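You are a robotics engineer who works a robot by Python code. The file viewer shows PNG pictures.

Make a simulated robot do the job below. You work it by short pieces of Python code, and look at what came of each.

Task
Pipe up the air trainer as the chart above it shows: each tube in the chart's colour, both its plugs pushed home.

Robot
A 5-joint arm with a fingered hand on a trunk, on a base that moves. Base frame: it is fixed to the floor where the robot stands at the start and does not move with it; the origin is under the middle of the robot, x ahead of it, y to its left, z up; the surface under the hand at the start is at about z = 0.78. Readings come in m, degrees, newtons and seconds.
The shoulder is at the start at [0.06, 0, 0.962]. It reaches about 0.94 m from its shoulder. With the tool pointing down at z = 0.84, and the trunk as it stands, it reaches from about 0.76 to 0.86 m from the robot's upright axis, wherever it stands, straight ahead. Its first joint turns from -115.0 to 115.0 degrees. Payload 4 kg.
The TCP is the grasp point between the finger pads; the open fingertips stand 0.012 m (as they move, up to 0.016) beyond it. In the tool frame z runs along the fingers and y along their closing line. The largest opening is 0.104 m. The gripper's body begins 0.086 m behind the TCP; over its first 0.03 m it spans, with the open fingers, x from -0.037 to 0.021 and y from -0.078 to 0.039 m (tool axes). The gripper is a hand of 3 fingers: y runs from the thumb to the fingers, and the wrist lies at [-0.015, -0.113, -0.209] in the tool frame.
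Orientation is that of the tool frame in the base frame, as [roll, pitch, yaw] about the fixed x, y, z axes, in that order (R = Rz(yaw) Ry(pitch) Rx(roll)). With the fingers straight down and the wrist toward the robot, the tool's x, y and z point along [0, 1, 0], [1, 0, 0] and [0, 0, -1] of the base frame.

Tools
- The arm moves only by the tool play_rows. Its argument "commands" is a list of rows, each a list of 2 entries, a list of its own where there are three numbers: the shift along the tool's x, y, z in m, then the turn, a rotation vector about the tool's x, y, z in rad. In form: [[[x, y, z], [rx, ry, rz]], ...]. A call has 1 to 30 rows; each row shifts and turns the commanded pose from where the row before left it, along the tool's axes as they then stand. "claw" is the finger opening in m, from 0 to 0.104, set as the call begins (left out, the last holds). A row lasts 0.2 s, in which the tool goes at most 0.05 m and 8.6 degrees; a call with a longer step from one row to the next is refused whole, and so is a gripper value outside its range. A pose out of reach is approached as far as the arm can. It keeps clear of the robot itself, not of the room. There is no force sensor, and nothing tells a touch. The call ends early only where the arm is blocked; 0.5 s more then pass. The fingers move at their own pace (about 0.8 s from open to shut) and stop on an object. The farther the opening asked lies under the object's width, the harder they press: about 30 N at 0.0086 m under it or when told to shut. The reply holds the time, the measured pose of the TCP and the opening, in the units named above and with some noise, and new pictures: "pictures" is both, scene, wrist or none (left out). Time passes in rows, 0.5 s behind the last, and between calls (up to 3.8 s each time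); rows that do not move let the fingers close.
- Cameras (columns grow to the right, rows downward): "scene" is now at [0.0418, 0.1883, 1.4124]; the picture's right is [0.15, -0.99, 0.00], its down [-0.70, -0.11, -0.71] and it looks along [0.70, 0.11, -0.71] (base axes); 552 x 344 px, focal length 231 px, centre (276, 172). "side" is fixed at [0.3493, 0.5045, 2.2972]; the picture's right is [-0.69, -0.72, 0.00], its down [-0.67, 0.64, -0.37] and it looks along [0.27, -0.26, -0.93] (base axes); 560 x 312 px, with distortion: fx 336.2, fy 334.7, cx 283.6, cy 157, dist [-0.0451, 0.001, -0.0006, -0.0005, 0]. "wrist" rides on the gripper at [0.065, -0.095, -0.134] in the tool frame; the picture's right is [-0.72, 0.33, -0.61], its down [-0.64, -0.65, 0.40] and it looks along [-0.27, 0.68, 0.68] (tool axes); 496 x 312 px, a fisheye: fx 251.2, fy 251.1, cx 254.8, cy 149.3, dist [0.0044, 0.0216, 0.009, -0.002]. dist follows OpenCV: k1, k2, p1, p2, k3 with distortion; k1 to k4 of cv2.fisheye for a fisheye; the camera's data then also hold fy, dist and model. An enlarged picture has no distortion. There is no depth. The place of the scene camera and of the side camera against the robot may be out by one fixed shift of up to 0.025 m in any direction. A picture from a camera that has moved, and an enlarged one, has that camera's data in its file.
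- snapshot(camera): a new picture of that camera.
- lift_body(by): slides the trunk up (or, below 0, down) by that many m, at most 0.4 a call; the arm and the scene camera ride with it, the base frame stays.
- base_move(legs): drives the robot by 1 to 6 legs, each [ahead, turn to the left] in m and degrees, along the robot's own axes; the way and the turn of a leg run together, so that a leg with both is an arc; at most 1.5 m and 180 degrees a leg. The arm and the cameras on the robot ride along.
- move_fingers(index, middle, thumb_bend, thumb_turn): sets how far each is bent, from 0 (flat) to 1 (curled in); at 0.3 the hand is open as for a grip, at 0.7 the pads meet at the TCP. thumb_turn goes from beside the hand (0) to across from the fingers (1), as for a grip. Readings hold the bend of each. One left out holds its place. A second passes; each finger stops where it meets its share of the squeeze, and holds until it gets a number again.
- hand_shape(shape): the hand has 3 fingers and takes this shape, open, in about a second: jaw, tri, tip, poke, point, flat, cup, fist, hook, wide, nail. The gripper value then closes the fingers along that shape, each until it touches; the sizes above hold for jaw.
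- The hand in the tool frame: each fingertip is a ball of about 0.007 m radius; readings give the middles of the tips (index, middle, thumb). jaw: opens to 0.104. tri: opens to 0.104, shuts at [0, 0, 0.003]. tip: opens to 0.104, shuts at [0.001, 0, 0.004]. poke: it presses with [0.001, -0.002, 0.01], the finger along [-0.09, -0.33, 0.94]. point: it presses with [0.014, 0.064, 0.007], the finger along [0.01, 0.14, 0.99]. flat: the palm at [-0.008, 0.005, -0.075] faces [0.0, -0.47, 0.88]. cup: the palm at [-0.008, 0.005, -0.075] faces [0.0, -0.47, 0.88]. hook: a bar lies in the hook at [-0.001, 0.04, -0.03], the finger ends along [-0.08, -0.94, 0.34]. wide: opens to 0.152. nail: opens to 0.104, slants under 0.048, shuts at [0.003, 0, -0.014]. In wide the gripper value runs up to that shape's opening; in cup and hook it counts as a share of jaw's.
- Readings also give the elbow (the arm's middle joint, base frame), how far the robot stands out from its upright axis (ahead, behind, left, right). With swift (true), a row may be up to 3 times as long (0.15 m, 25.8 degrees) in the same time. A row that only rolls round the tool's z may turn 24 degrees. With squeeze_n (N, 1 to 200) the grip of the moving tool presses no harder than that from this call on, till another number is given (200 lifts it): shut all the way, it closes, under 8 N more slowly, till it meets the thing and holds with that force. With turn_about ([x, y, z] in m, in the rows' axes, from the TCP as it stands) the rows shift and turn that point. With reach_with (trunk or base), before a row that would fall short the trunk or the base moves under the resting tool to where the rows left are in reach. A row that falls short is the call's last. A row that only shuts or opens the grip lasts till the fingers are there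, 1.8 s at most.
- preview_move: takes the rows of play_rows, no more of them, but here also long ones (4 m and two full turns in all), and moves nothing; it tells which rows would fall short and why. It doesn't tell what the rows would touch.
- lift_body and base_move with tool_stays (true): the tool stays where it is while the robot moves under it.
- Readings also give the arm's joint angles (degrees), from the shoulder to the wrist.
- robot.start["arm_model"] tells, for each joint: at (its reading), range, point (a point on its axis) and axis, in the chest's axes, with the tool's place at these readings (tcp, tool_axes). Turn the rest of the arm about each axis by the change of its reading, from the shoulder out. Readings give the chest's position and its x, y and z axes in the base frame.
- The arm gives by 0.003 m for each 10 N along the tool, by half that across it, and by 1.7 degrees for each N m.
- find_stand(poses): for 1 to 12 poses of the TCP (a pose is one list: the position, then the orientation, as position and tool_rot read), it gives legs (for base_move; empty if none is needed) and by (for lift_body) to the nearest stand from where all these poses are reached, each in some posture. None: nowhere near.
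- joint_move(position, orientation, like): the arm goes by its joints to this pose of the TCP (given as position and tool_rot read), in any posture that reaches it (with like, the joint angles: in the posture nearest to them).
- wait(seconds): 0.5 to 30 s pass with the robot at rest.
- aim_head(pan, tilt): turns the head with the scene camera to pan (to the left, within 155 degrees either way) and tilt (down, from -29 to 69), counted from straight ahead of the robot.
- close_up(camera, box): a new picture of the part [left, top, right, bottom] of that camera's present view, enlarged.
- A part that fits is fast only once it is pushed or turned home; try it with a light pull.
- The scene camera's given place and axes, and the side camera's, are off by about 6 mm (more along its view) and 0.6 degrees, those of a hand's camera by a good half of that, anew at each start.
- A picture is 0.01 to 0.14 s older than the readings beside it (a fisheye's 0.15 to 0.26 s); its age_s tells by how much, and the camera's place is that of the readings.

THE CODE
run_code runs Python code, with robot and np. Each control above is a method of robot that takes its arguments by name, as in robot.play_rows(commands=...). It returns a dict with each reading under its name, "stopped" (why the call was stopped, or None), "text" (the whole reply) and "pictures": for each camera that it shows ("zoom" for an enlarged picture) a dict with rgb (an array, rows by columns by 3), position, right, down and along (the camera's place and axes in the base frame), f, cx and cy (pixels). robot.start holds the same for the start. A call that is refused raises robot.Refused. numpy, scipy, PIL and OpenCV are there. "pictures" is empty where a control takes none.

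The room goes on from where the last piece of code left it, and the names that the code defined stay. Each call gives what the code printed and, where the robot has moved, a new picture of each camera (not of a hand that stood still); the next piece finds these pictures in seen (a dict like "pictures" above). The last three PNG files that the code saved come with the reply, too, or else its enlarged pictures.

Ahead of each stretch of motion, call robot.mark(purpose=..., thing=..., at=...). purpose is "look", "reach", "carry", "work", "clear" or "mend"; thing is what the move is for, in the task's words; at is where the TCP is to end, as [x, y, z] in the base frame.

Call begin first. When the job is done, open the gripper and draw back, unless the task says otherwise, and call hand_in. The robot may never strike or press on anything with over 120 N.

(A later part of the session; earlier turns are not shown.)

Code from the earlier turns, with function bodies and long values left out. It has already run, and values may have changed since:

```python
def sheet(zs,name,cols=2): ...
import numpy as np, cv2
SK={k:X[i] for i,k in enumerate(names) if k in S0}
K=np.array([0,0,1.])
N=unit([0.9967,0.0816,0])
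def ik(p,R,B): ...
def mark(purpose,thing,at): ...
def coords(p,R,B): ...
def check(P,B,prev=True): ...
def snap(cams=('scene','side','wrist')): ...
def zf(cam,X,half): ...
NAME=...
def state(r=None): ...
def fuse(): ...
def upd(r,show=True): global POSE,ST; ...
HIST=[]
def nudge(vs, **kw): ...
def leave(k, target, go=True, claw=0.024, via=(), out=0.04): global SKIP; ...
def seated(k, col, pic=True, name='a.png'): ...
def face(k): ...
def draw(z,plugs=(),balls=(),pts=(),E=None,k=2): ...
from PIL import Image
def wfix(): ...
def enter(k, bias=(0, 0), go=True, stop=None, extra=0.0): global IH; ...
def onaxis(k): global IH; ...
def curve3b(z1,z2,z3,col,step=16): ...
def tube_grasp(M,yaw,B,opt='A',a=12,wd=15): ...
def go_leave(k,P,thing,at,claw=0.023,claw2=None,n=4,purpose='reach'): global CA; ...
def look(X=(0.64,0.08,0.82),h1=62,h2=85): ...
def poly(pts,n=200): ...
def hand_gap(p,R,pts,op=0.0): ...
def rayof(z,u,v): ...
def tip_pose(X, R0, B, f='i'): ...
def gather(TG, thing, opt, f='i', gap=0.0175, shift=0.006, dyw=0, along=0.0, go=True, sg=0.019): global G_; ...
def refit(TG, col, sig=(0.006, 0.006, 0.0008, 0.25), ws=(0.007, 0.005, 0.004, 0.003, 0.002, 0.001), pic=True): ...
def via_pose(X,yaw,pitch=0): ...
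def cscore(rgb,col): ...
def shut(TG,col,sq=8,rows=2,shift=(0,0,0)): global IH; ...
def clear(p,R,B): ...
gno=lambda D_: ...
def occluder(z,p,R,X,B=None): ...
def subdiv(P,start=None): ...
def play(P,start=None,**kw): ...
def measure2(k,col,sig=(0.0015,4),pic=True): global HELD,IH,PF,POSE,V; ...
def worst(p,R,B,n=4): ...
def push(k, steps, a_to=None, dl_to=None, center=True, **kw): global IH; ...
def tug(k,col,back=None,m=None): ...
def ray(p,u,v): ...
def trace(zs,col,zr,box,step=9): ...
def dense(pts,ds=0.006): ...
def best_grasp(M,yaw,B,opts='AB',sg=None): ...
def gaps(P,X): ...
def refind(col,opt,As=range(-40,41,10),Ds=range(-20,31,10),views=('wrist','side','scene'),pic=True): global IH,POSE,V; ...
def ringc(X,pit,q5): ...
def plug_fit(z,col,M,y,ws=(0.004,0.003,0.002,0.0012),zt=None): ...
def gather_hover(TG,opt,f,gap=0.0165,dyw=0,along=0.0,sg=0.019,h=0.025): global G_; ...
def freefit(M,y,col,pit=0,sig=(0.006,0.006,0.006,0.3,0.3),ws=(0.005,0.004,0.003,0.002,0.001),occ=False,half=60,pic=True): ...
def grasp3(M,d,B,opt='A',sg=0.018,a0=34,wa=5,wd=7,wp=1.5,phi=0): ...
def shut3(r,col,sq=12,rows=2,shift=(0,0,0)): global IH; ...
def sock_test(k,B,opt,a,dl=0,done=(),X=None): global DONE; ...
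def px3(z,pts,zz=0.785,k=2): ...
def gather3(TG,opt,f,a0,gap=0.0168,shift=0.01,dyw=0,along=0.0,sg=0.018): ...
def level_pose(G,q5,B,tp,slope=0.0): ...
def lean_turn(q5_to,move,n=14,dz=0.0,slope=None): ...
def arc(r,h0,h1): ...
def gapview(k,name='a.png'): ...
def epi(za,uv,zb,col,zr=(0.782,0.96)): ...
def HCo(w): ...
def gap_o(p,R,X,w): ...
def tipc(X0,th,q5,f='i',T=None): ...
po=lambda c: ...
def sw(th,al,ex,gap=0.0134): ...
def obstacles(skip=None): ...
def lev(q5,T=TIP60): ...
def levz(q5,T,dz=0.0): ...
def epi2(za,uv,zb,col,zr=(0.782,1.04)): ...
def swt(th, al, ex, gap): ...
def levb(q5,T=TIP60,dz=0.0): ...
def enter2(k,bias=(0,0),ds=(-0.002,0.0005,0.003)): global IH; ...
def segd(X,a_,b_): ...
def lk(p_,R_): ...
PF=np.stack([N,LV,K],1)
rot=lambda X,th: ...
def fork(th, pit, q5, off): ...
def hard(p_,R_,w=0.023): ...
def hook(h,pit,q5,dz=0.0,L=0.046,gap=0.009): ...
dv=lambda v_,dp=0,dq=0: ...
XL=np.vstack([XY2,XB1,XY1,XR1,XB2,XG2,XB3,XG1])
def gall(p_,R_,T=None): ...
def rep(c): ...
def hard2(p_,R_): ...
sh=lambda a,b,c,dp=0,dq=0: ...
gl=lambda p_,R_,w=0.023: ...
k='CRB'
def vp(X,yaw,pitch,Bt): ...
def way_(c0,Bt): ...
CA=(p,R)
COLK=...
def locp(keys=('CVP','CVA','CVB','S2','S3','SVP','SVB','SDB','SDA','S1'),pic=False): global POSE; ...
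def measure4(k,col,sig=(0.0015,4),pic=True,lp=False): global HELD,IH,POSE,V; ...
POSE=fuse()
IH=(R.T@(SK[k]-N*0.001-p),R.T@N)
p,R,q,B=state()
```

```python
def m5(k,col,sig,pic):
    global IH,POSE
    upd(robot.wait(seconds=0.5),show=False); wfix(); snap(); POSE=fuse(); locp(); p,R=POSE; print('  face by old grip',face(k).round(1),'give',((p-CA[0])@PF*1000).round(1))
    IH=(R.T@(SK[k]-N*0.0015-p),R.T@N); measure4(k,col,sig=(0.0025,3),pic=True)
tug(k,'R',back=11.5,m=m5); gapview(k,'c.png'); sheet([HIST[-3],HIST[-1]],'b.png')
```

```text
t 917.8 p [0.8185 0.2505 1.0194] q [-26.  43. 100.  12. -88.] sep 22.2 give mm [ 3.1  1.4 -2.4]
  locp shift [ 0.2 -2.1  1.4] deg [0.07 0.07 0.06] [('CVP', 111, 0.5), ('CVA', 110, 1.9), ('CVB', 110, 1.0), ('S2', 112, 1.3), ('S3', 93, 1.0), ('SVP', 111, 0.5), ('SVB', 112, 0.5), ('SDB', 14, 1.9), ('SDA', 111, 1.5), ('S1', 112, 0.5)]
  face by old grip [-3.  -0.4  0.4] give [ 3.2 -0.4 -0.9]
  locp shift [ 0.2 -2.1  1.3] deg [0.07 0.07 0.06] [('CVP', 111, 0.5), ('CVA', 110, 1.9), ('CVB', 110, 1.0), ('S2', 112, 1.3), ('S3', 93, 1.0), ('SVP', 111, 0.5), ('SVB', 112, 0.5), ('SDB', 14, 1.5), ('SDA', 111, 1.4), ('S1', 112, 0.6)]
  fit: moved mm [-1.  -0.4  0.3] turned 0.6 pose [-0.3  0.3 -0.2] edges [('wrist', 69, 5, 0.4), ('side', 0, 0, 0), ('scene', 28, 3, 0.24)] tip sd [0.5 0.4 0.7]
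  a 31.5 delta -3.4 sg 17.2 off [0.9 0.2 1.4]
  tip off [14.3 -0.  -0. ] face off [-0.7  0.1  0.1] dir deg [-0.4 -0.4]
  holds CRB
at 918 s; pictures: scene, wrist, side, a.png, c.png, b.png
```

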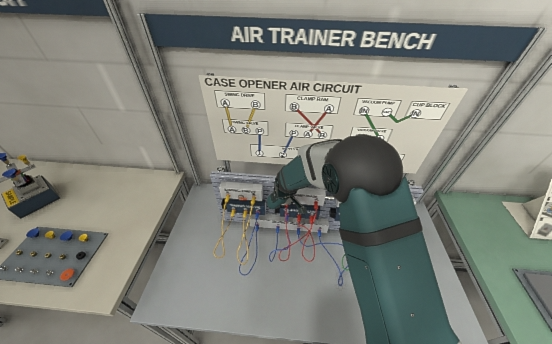

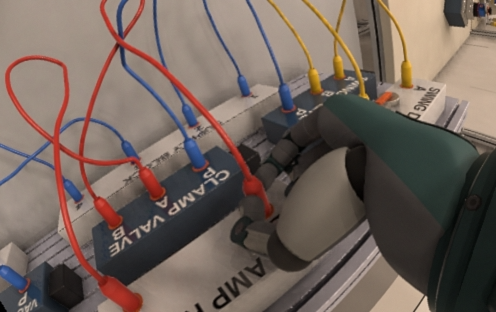

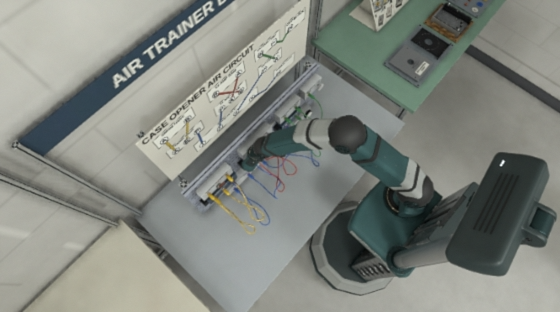

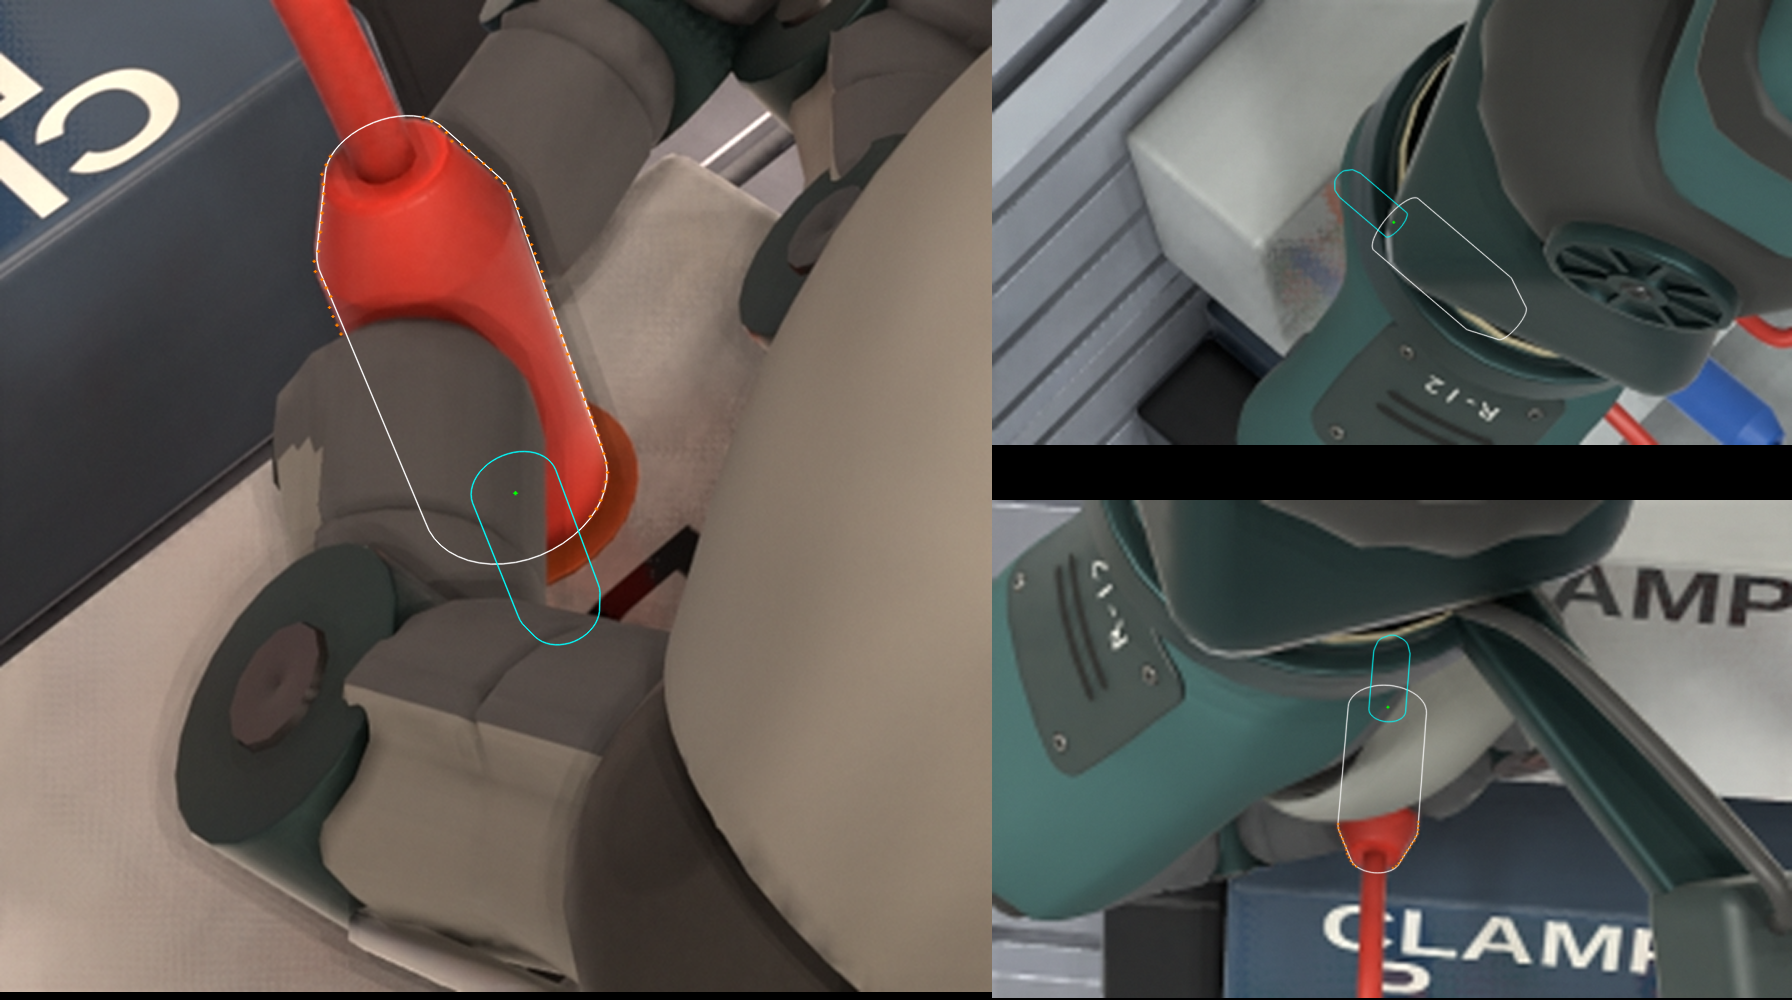

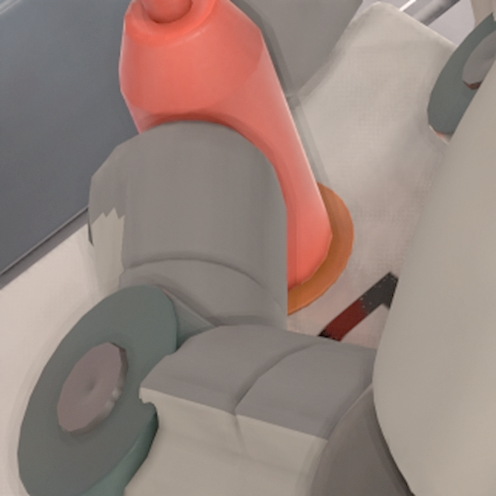

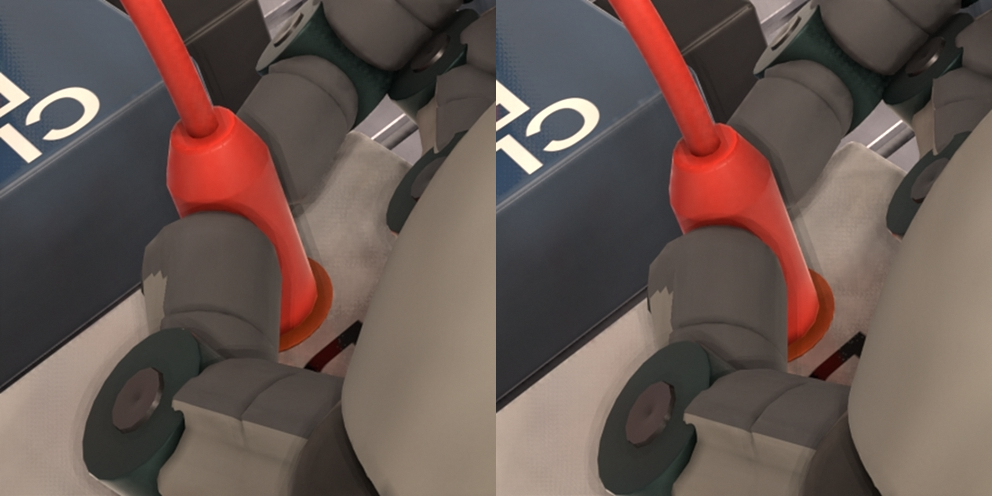

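```python
p,R,q,B=state(); c0=coords(p,R,B); print(c0[:3],np.degrees(c0[3:]))
Xnew=np.array([SK[k]-N*t-K*dz for t,dz in [(0.035,0),(0.05,0.001),(0.07,0.004),(0.09,0.01),(0.11,0.018),(0.13,0.028),(0.15,0.04)]])
XA=np.vstack([XL,Xnew])
tgt=np.r_[0.65,0.27,1.15,c0[3]+np.radians(8),c0[4]+np.radians(10)]
via=[np.r_[0.74,0.245,1.105,c0[3]+np.radians(2),c0[4]+np.radians(3)]]
P=leave(k,tgt,go=False,via=via)
for p_,R_ in P: print(p_.round(3),np.degrees(ik(p_,R_,B)[0]).round(0),hard(p_,R_,0.024),gap_o(p_,R_,XA,0.024))
```

```text
[0.8186 0.249  1.0207] [155.8992 -87.9387]
rows 8 min table 0.226 panel 0.006 far 0.000 qmin [-38.  14. 101.  12. -88.] qmax [-26.  43. 120.  30. -78.]
every row is in reach
[0.819 0.249 1.021] [-26.  43. 101.  12. -88.] 4 (16, 1)
[0.805 0.257 1.032] [-27.  41. 103.  13. -88.] 8 (13, 1)
[0.779 0.26  1.058] [-29.  35. 108.  13. -88.] 32 (34, 0)
[0.755 0.248 1.09 ] [-29.  28. 112.  17. -86.] 61 (59, 0)
[0.724 0.246 1.116] [-31.  22. 116.  20. -84.] 99 (92, 0)
[0.689 0.254 1.136] [-34.  17. 119.  25. -81.] 133 (125, 0)
[0.663 0.264 1.146] [-36.  15. 120.  28. -79.] 157 (147, 0)
[0.65 0.27 1.15] [-38.  14. 120.  30. -78.] 168 (157, 0)
at 918 s; pictures: scene, wrist, side
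```

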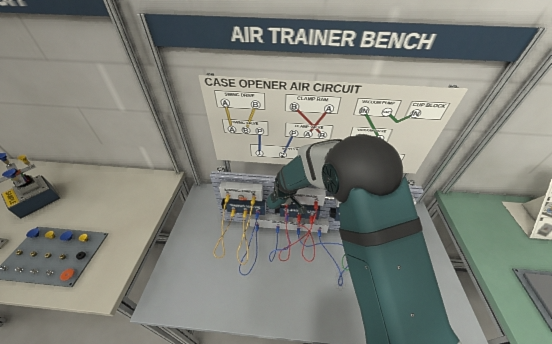

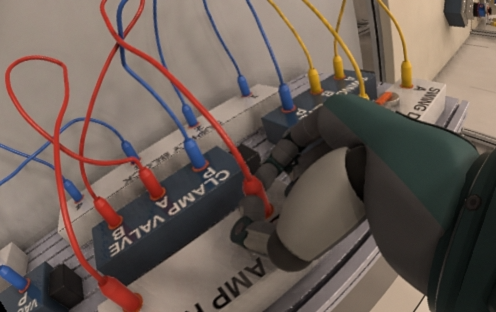

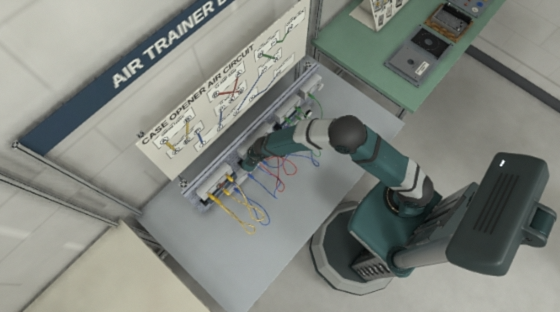

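```python
tgt=np.r_[0.645,-0.09,1.14,c0[3]+np.radians(8),c0[4]+np.radians(15)]
via=[np.r_[0.745,0.235,1.105,c0[3]+np.radians(2),c0[4]+np.radians(3)],np.r_[0.675,0.11,1.14,c0[3]+np.radians(6),c0[4]+np.radians(9)]]
P=leave(k,tgt,go=False,via=via)
for p_,R_ in P: print(p_.round(3),np.degrees(ik(p_,R_,B)[0]).round(0),[hard(p_,R_,w) for w in(0.024,0.04,0.06)],[gap_o(p_,R_,XA,w) for w in(0.024,0.06)])
```

```text
rows 14 min table 0.226 panel 0.006 far 0.000 qmin [-29.   4. 101.  12. -88.] qmax [ 13.  43. 136.  25. -73.]
every row is in reach
[0.819 0.249 1.021] [-26.  43. 101.  12. -88.] [4, 5, 1] [(16, 1), (19, 8)]
[0.805 0.257 1.031] [-27.  41. 103.  13. -88.] [8, 12, 13] [(13, 1), (27, 8)]
[0.78  0.26  1.058] [-29.  35. 108.  13. -88.] [32, 33, 35] [(34, 0), (36, 0)]
[0.758 0.246 1.09 ] [-29.  28. 112.  17. -86.] [60, 55, 51] [(59, 0), (50, 0)]
[0.733 0.223 1.113] [-28.  22. 117.  19. -84.] [89, 83, 76] [(83, 2), (70, 0)]
[0.711 0.191 1.126] [-26.  17. 122.  21. -82.] [113, 110, 102] [(103, 2), (91, 0)]
[0.692 0.155 1.135] [-22.  12. 126.  22. -81.] [131, 131, 131] [(126, 2), (115, 2)]
[0.677 0.117 1.14 ] [-18.   9. 130.  23. -79.] [144, 143, 136] [(143, 2), (131, 0)]
[0.667 0.077 1.14 ] [-13.   6. 133.  23. -78.] [152, 149, 143] [(149, 0), (139, 0)]
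[0.658 0.036 1.14 ] [ -7.   5. 135.  24. -76.] [158, 158, 156] [(134, 0), (122, 0)]
[ 0.651 -0.005  1.14 ] [ -1.   4. 136.  24. -75.] [161, 159, 154] [(126, 2), (113, 0)]
[ 0.647 -0.046  1.14 ] [  6.   4. 135.  24. -74.] [160, 160, 156] [(128, 2), (118, 2)]
[ 0.645 -0.075  1.14 ] [ 11.   5. 134.  25. -73.] [159, 159, 156] [(136, 3), (127, 2)]
[ 0.645 -0.09   1.14 ] [ 13.   5. 134.  25. -73.] [157, 157, 155] [(141, 3), (133, 2)]
at 918 s; pictures: scene, wrist, side
```

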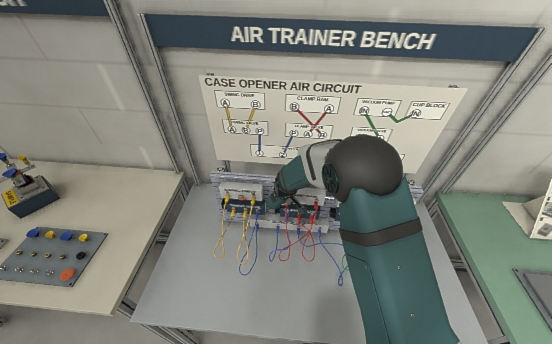

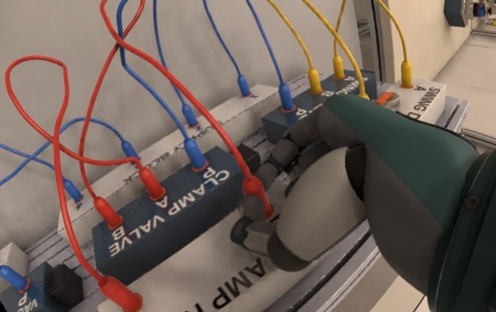

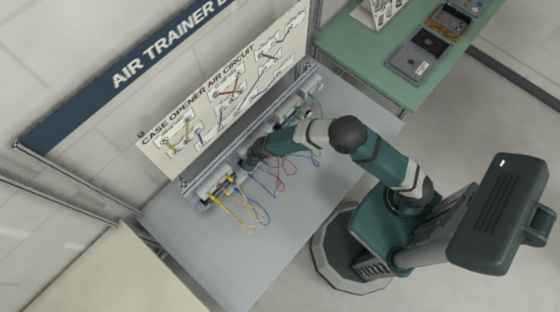

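```python
SKIP=k; ok=check(P,B); SKIP=None
if ok:
    mark('clear','plug in socket '+NAME[k],tgt[:3]); play(P,start=P[0],claw=0.042,squeeze_n=8)
    upd(robot.wait(seconds=2.0))
    snap(); sheet([draw(zf('side',np.array([0.78,0.16,0.92]),95),k=3)],'a.png',1); sheet([draw(zf('scene',np.array([0.78,0.16,0.92]),115),k=3)],'b.png',1)
```

```text
rows 14 min table 0.226 panel 0.006 far 0.000 qmin [-29.   4. 101.  12. -88.] qmax [ 13.  43. 136.  25. -73.]
every row is in reach
  t 922.5 p [ 0.6416 -0.0862  1.1412] q [ 12.   5. 134.  25. -72.] sep 57.2 give mm [-0.1  3.7 -0.6]
t 924.5 stop None p [ 0.6417 -0.0871  1.1414] w 0.0424 q [ 12.5   4.8 134.1  24.8 -72.6] tips [0.0003, 0.0273, -0.0141] [0.0012, -0.0299, -0.0146] bend [0.63, 0.93, 0.42, 1.0]
at 925 s; pictures: scene, wrist, side, a.png, b.png
```

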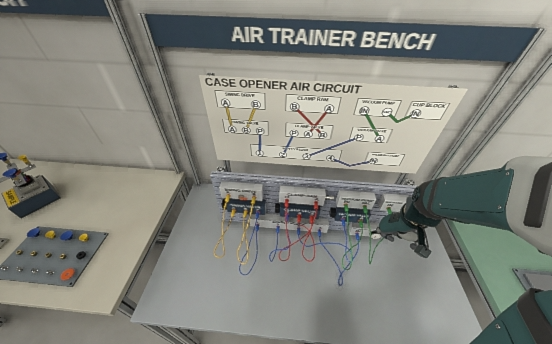

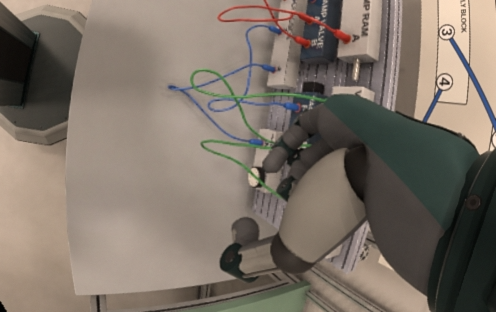

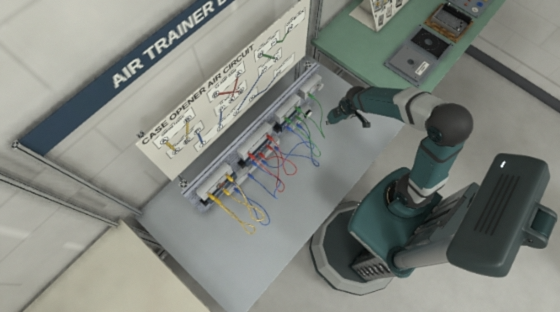

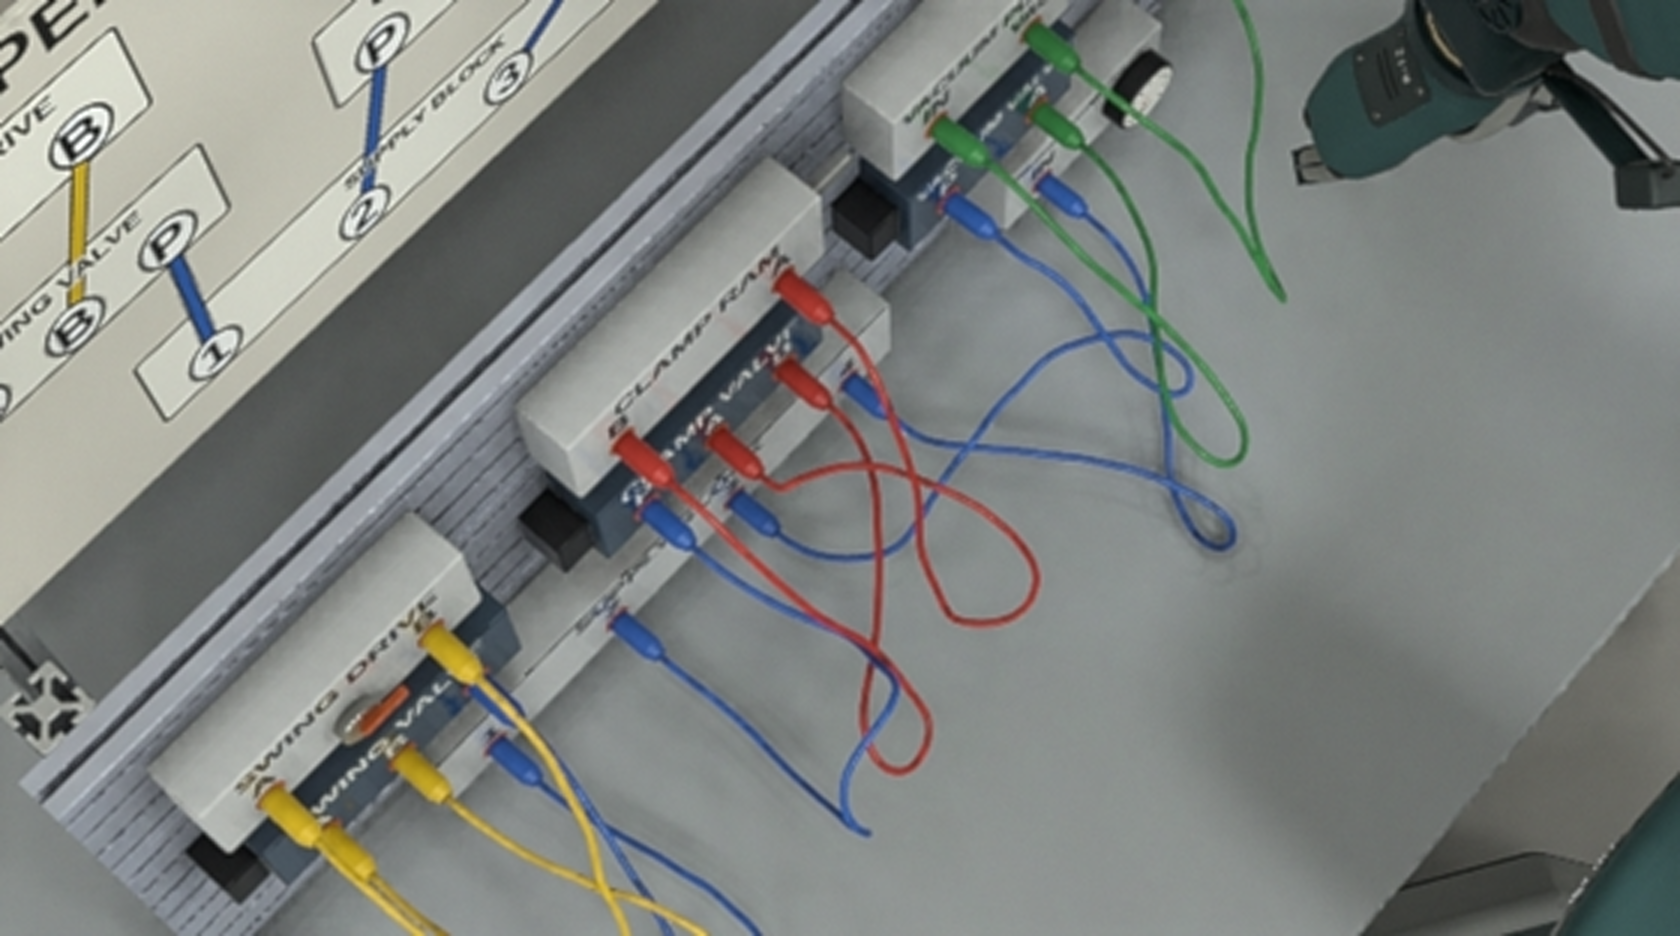

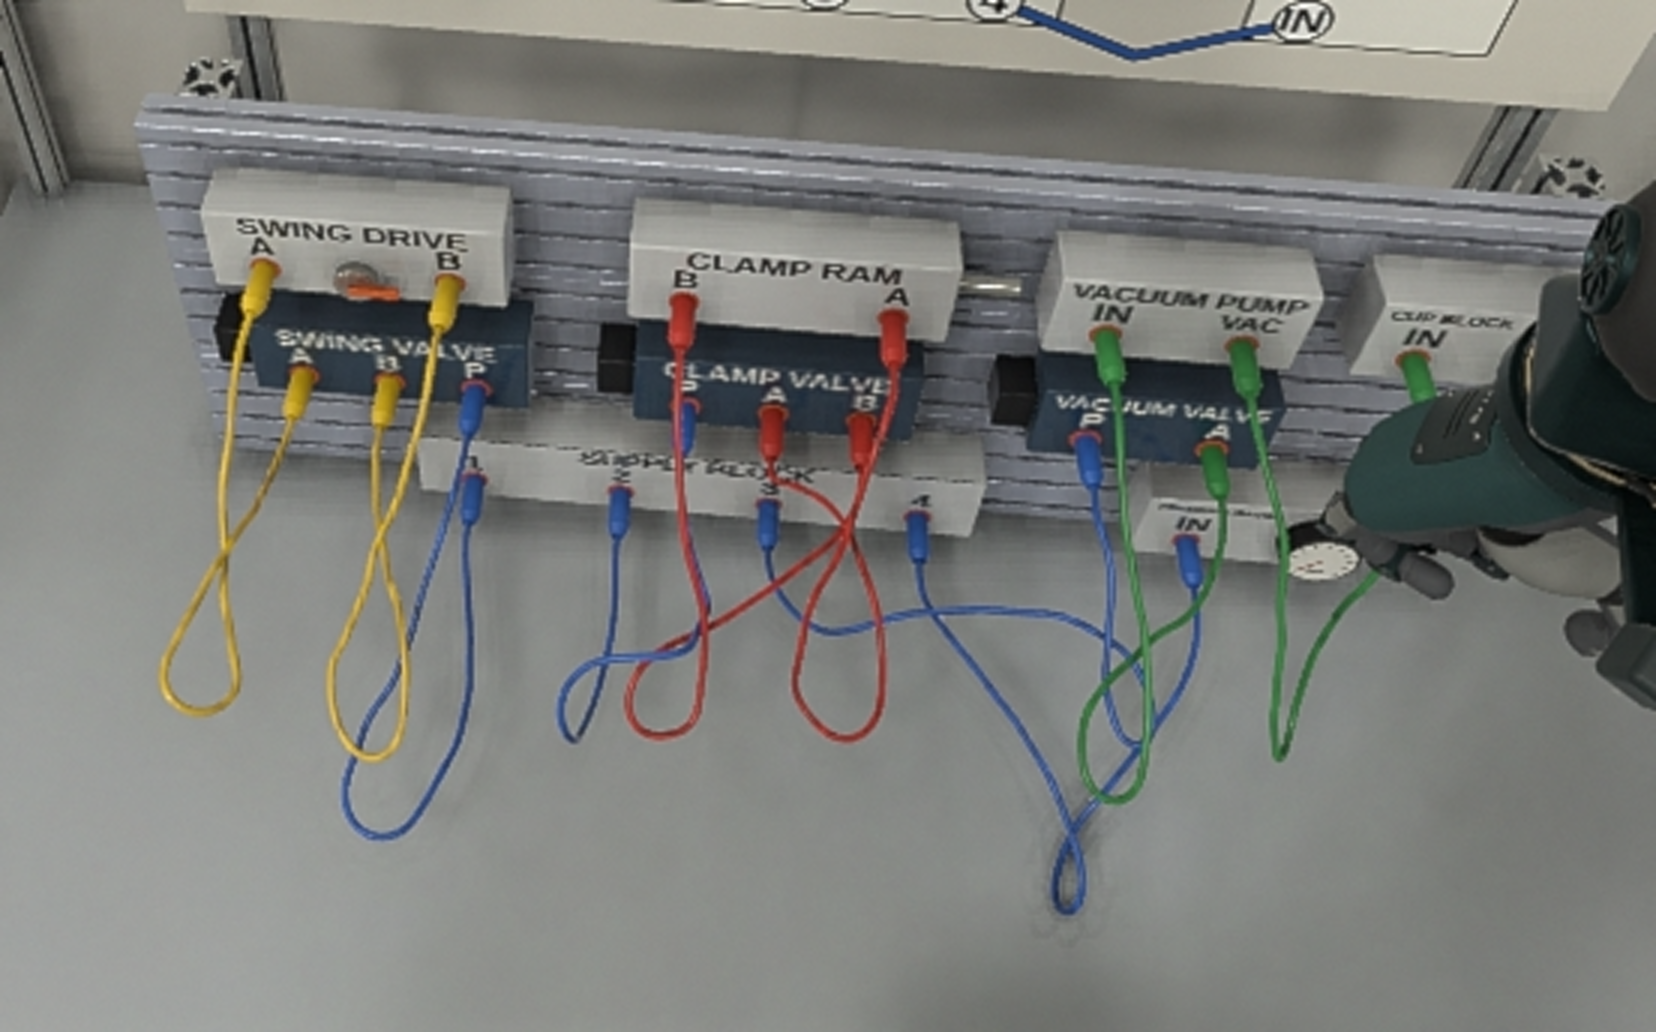

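```python
for kk in SK: seated(kk,COLK[kk],pic=False)
zs=[draw(zf('side',SK[kk]-N*.008,9),k=1) for kk in SK]
zs=[{'rgb':cv2.resize(z['rgb'],(392,218),interpolation=cv2.INTER_AREA)} for z in zs]; sheet(zs,'a.png',5)
zs=[draw(zf('scene',SK[kk]-N*.008,10),k=1) for kk in SK]
zs=[{'rgb':cv2.resize(z['rgb'],(392,244),interpolation=cv2.INTER_AREA)} for z in zs]; sheet(zs,'b.png',5)
z=robot.close_up(camera='scene',box=[195,62,475,200])['pictures']['zoom']; Image.fromarray(z['rgb']).resize((z['rgb'].shape[1]*3,z['rgb'].shape[0]*3),Image.LANCZOS).save('c.png'); print(list(SK))
```

```text
seated SDA [('side', [-0.3, 0.8], 49), ('scene', [-0.2, 0.3], 66)]
  seated SDB [('side', [-0.4, 0.9], 50), ('scene', [-0.2, 0.5], 66)]
  seated CRB [('side', [-0.6, 0.5], 68), ('scene', [-0.7, 0.4], 59)]
  seated CRA [('side', [-0.6, 0.8], 67), ('scene', [-0.7, 0.5], 58)]
  seated VPI [('side', [-0.5, -0.4], 80), ('scene', [-0.7, -0.1], 74)]
  seated VPV [('side', [-0.6, 0.9], 67), ('scene', [-0.7, 0.8], 42)]
  seated CUP [('side', [0.2, 0.3], 68), ('scene', [-0.4, 0.2], 65)]
  seated SVA [('side', [0.2, 0.3], 39), ('scene', [0.0, 0.4], 90)]
  seated SVB [('side', [-0.0, 0.1], 98), ('scene', [-0.3, -0.0], 77)]
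  seated SVP [('side', [-0.2, 0.2], 71), ('scene', [-0.4, 0.2], 89)]
  seated CVP [('side', [-0.5, 0.3], 87), ('scene', [-0.6, 0.4], 66)]
  seated CVA [('side', [-0.5, 0.6], 79), ('scene', [-0.6, 0.7], 72)]
  seated CVB [('side', [-0.5, 0.4], 62), ('scene', [-0.7, 0.5], 72)]
  seated VVP [('side', [-0.5, -0.4], 70), ('scene', [-0.5, -0.5], 59)]
  seated VVA [('side', [0.2, 0.3], 47), ('scene', [-0.5, 0.2], 79)]
  seated S1 [('side', [0.2, -0.3], 78), ('scene', [-0.3, -0.3], 73)]
  seated S2 [('side', [-0.4, -0.2], 87), ('scene', [-0.7, -0.2], 84)]
  seated S3 [('side', [0.5, -0.1], 79), ('scene', [-0.1, 0.1], 69)]
  seated S4 [('side', [-0.3, 0.2], 60), ('scene', [-0.3, 0.3], 79)]
  seated PG [('side', [0.1, 0.1], 89), ('scene', [-0.4, 0.1], 90)]
['SDA', 'SDB', 'CRB', 'CRA', 'VPI', 'VPV', 'CUP', 'SVA', 'SVB', 'SVP', 'CVP', 'CVA', 'CVB', 'VVP', 'VVA', 'S1', 'S2', 'S3', 'S4', 'PG']
at 925 s; pictures: a.png, b.png, c.png
```

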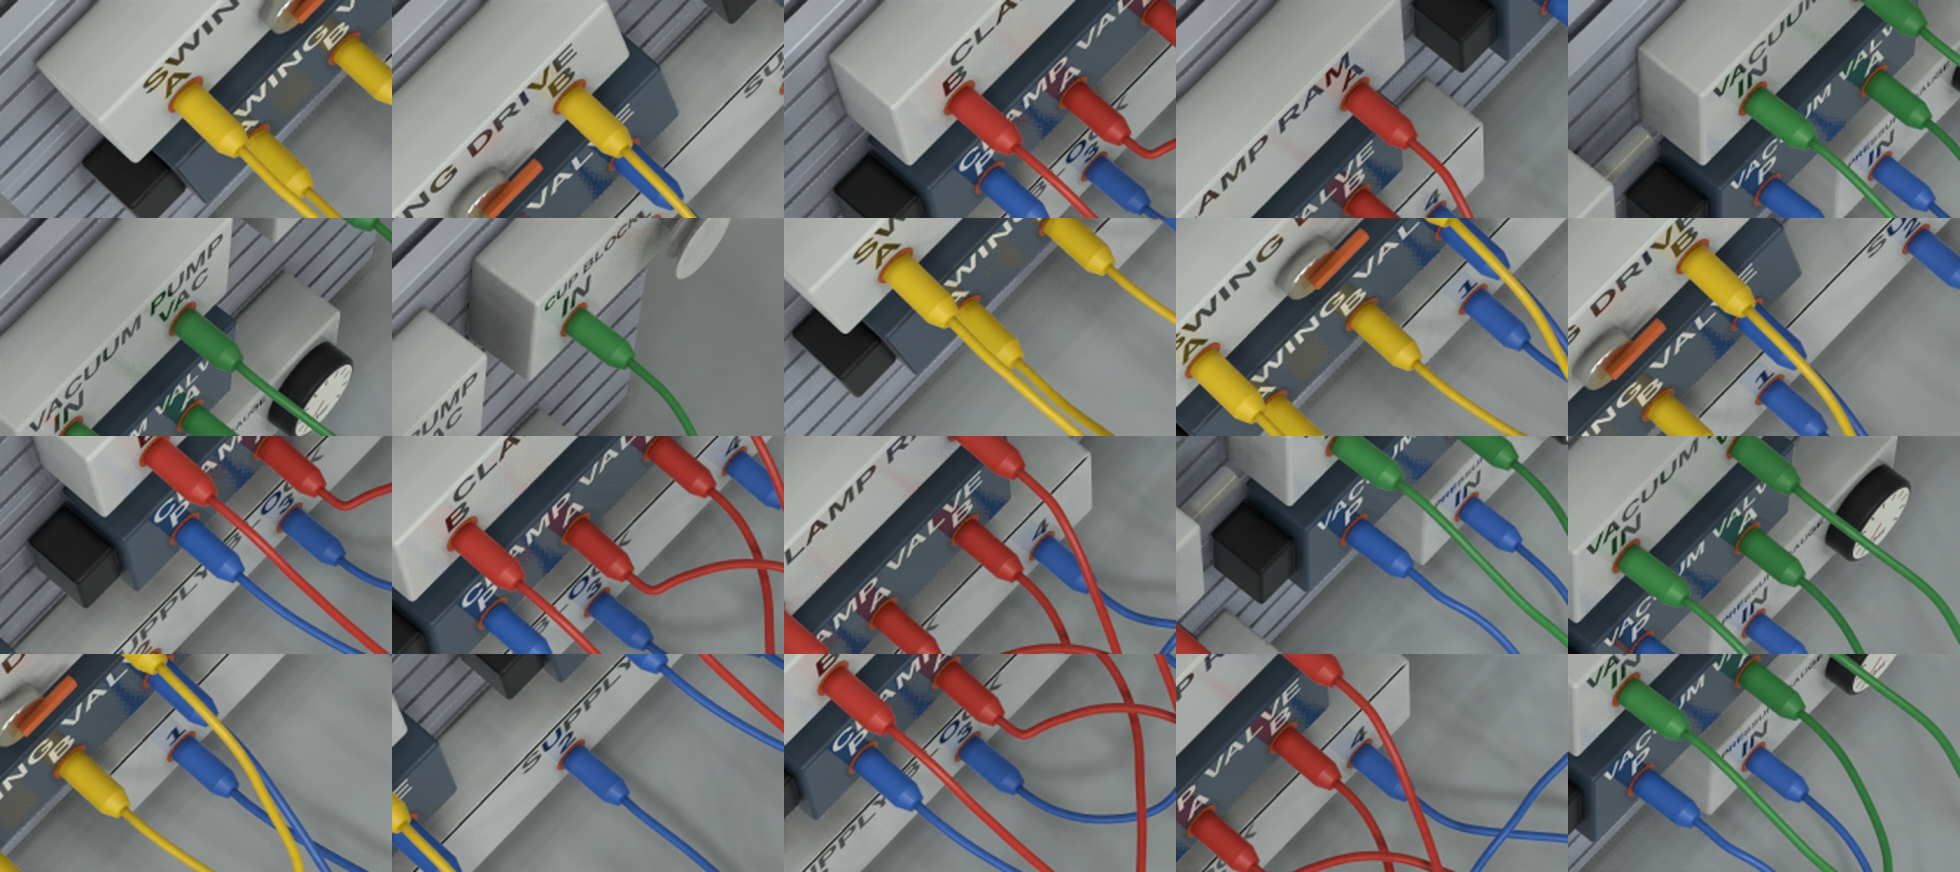

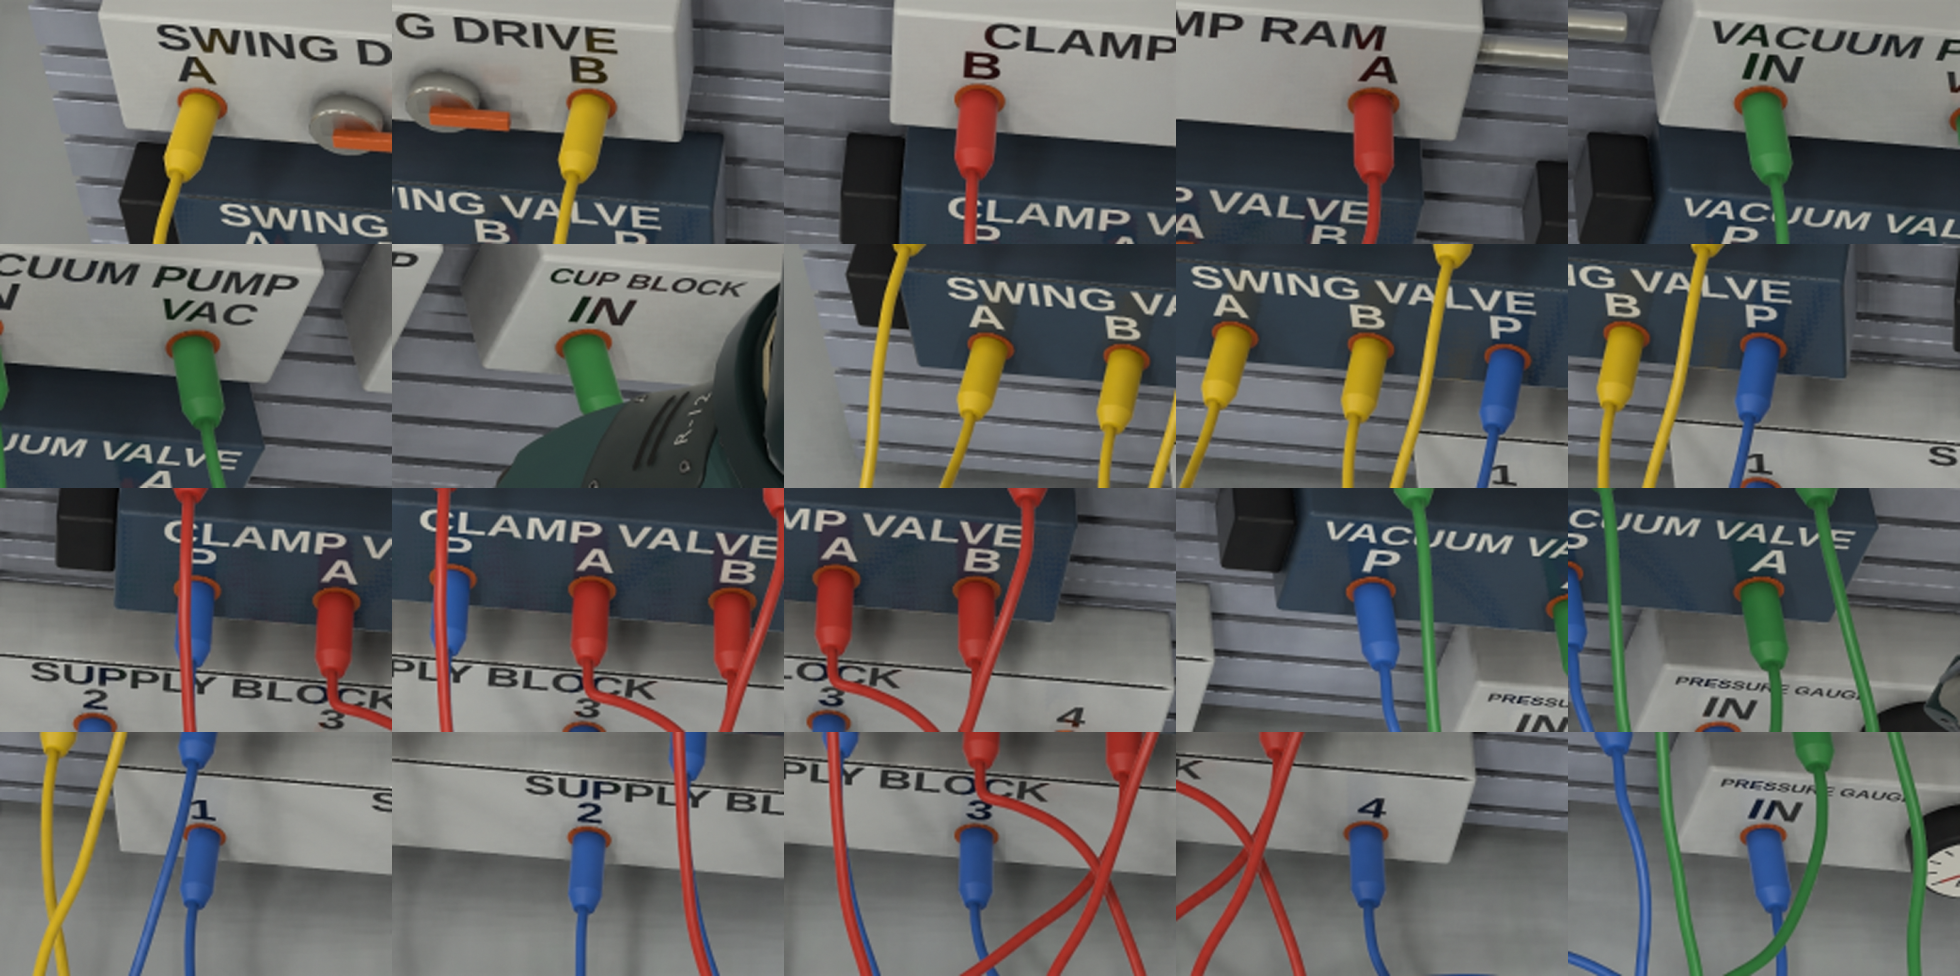

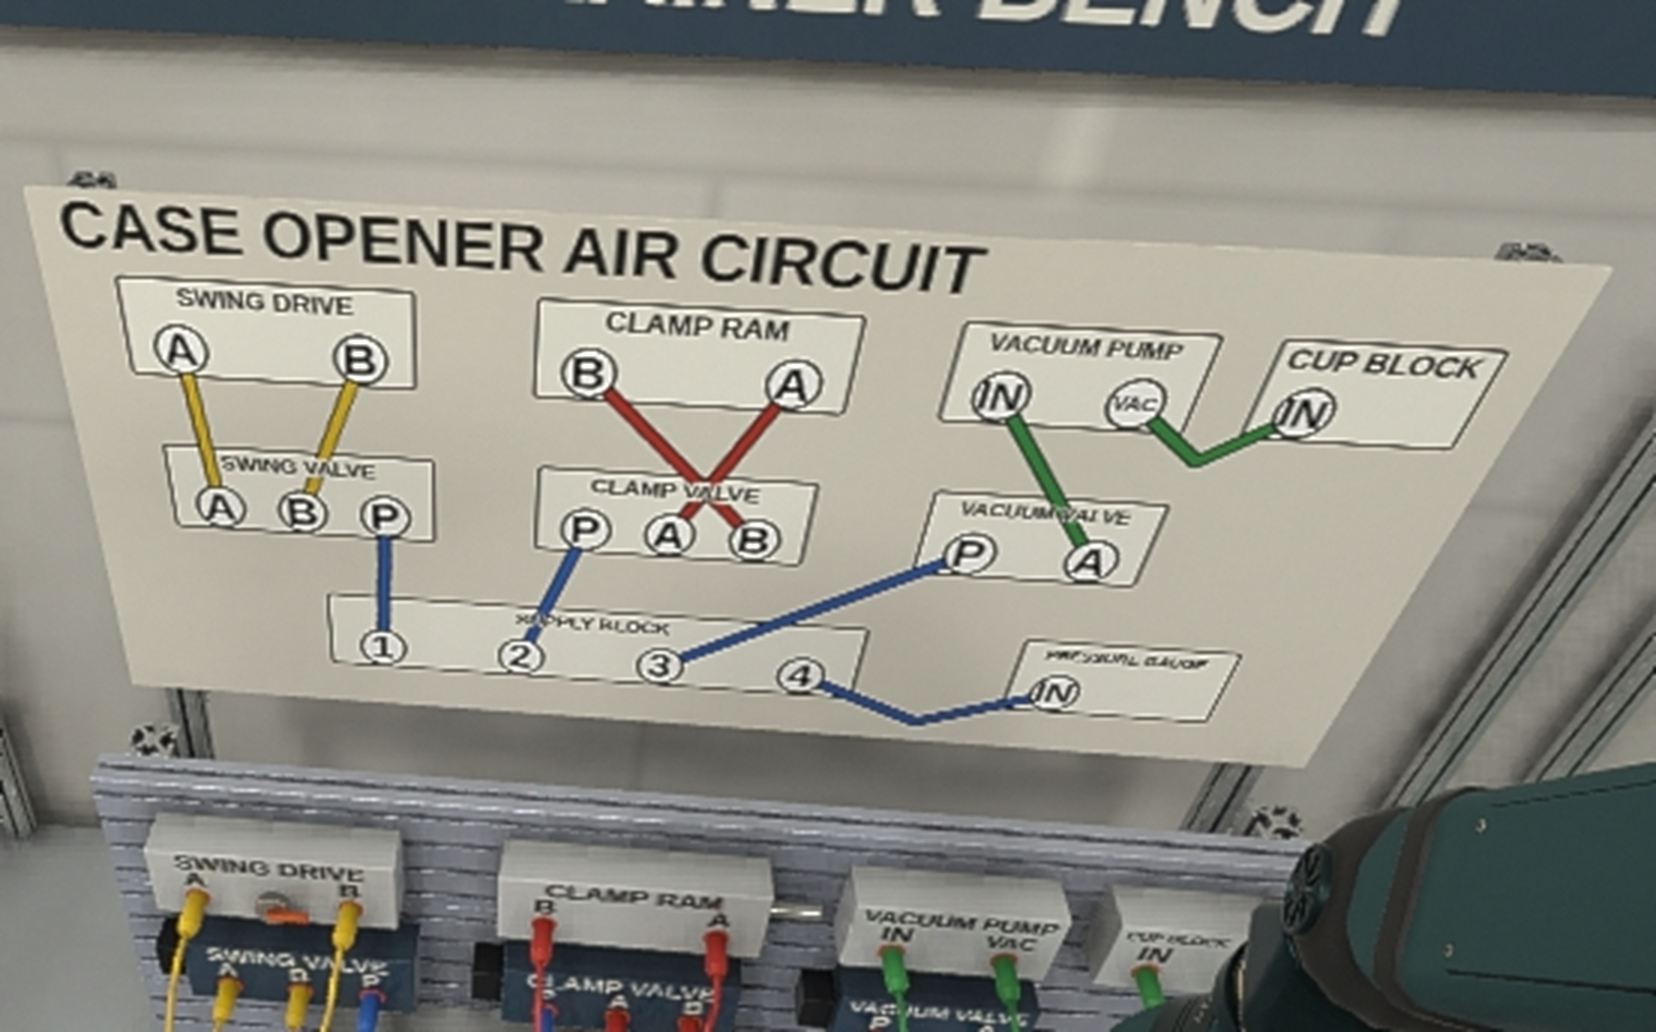

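Request:
hand_in()

```text
Handed in.
```

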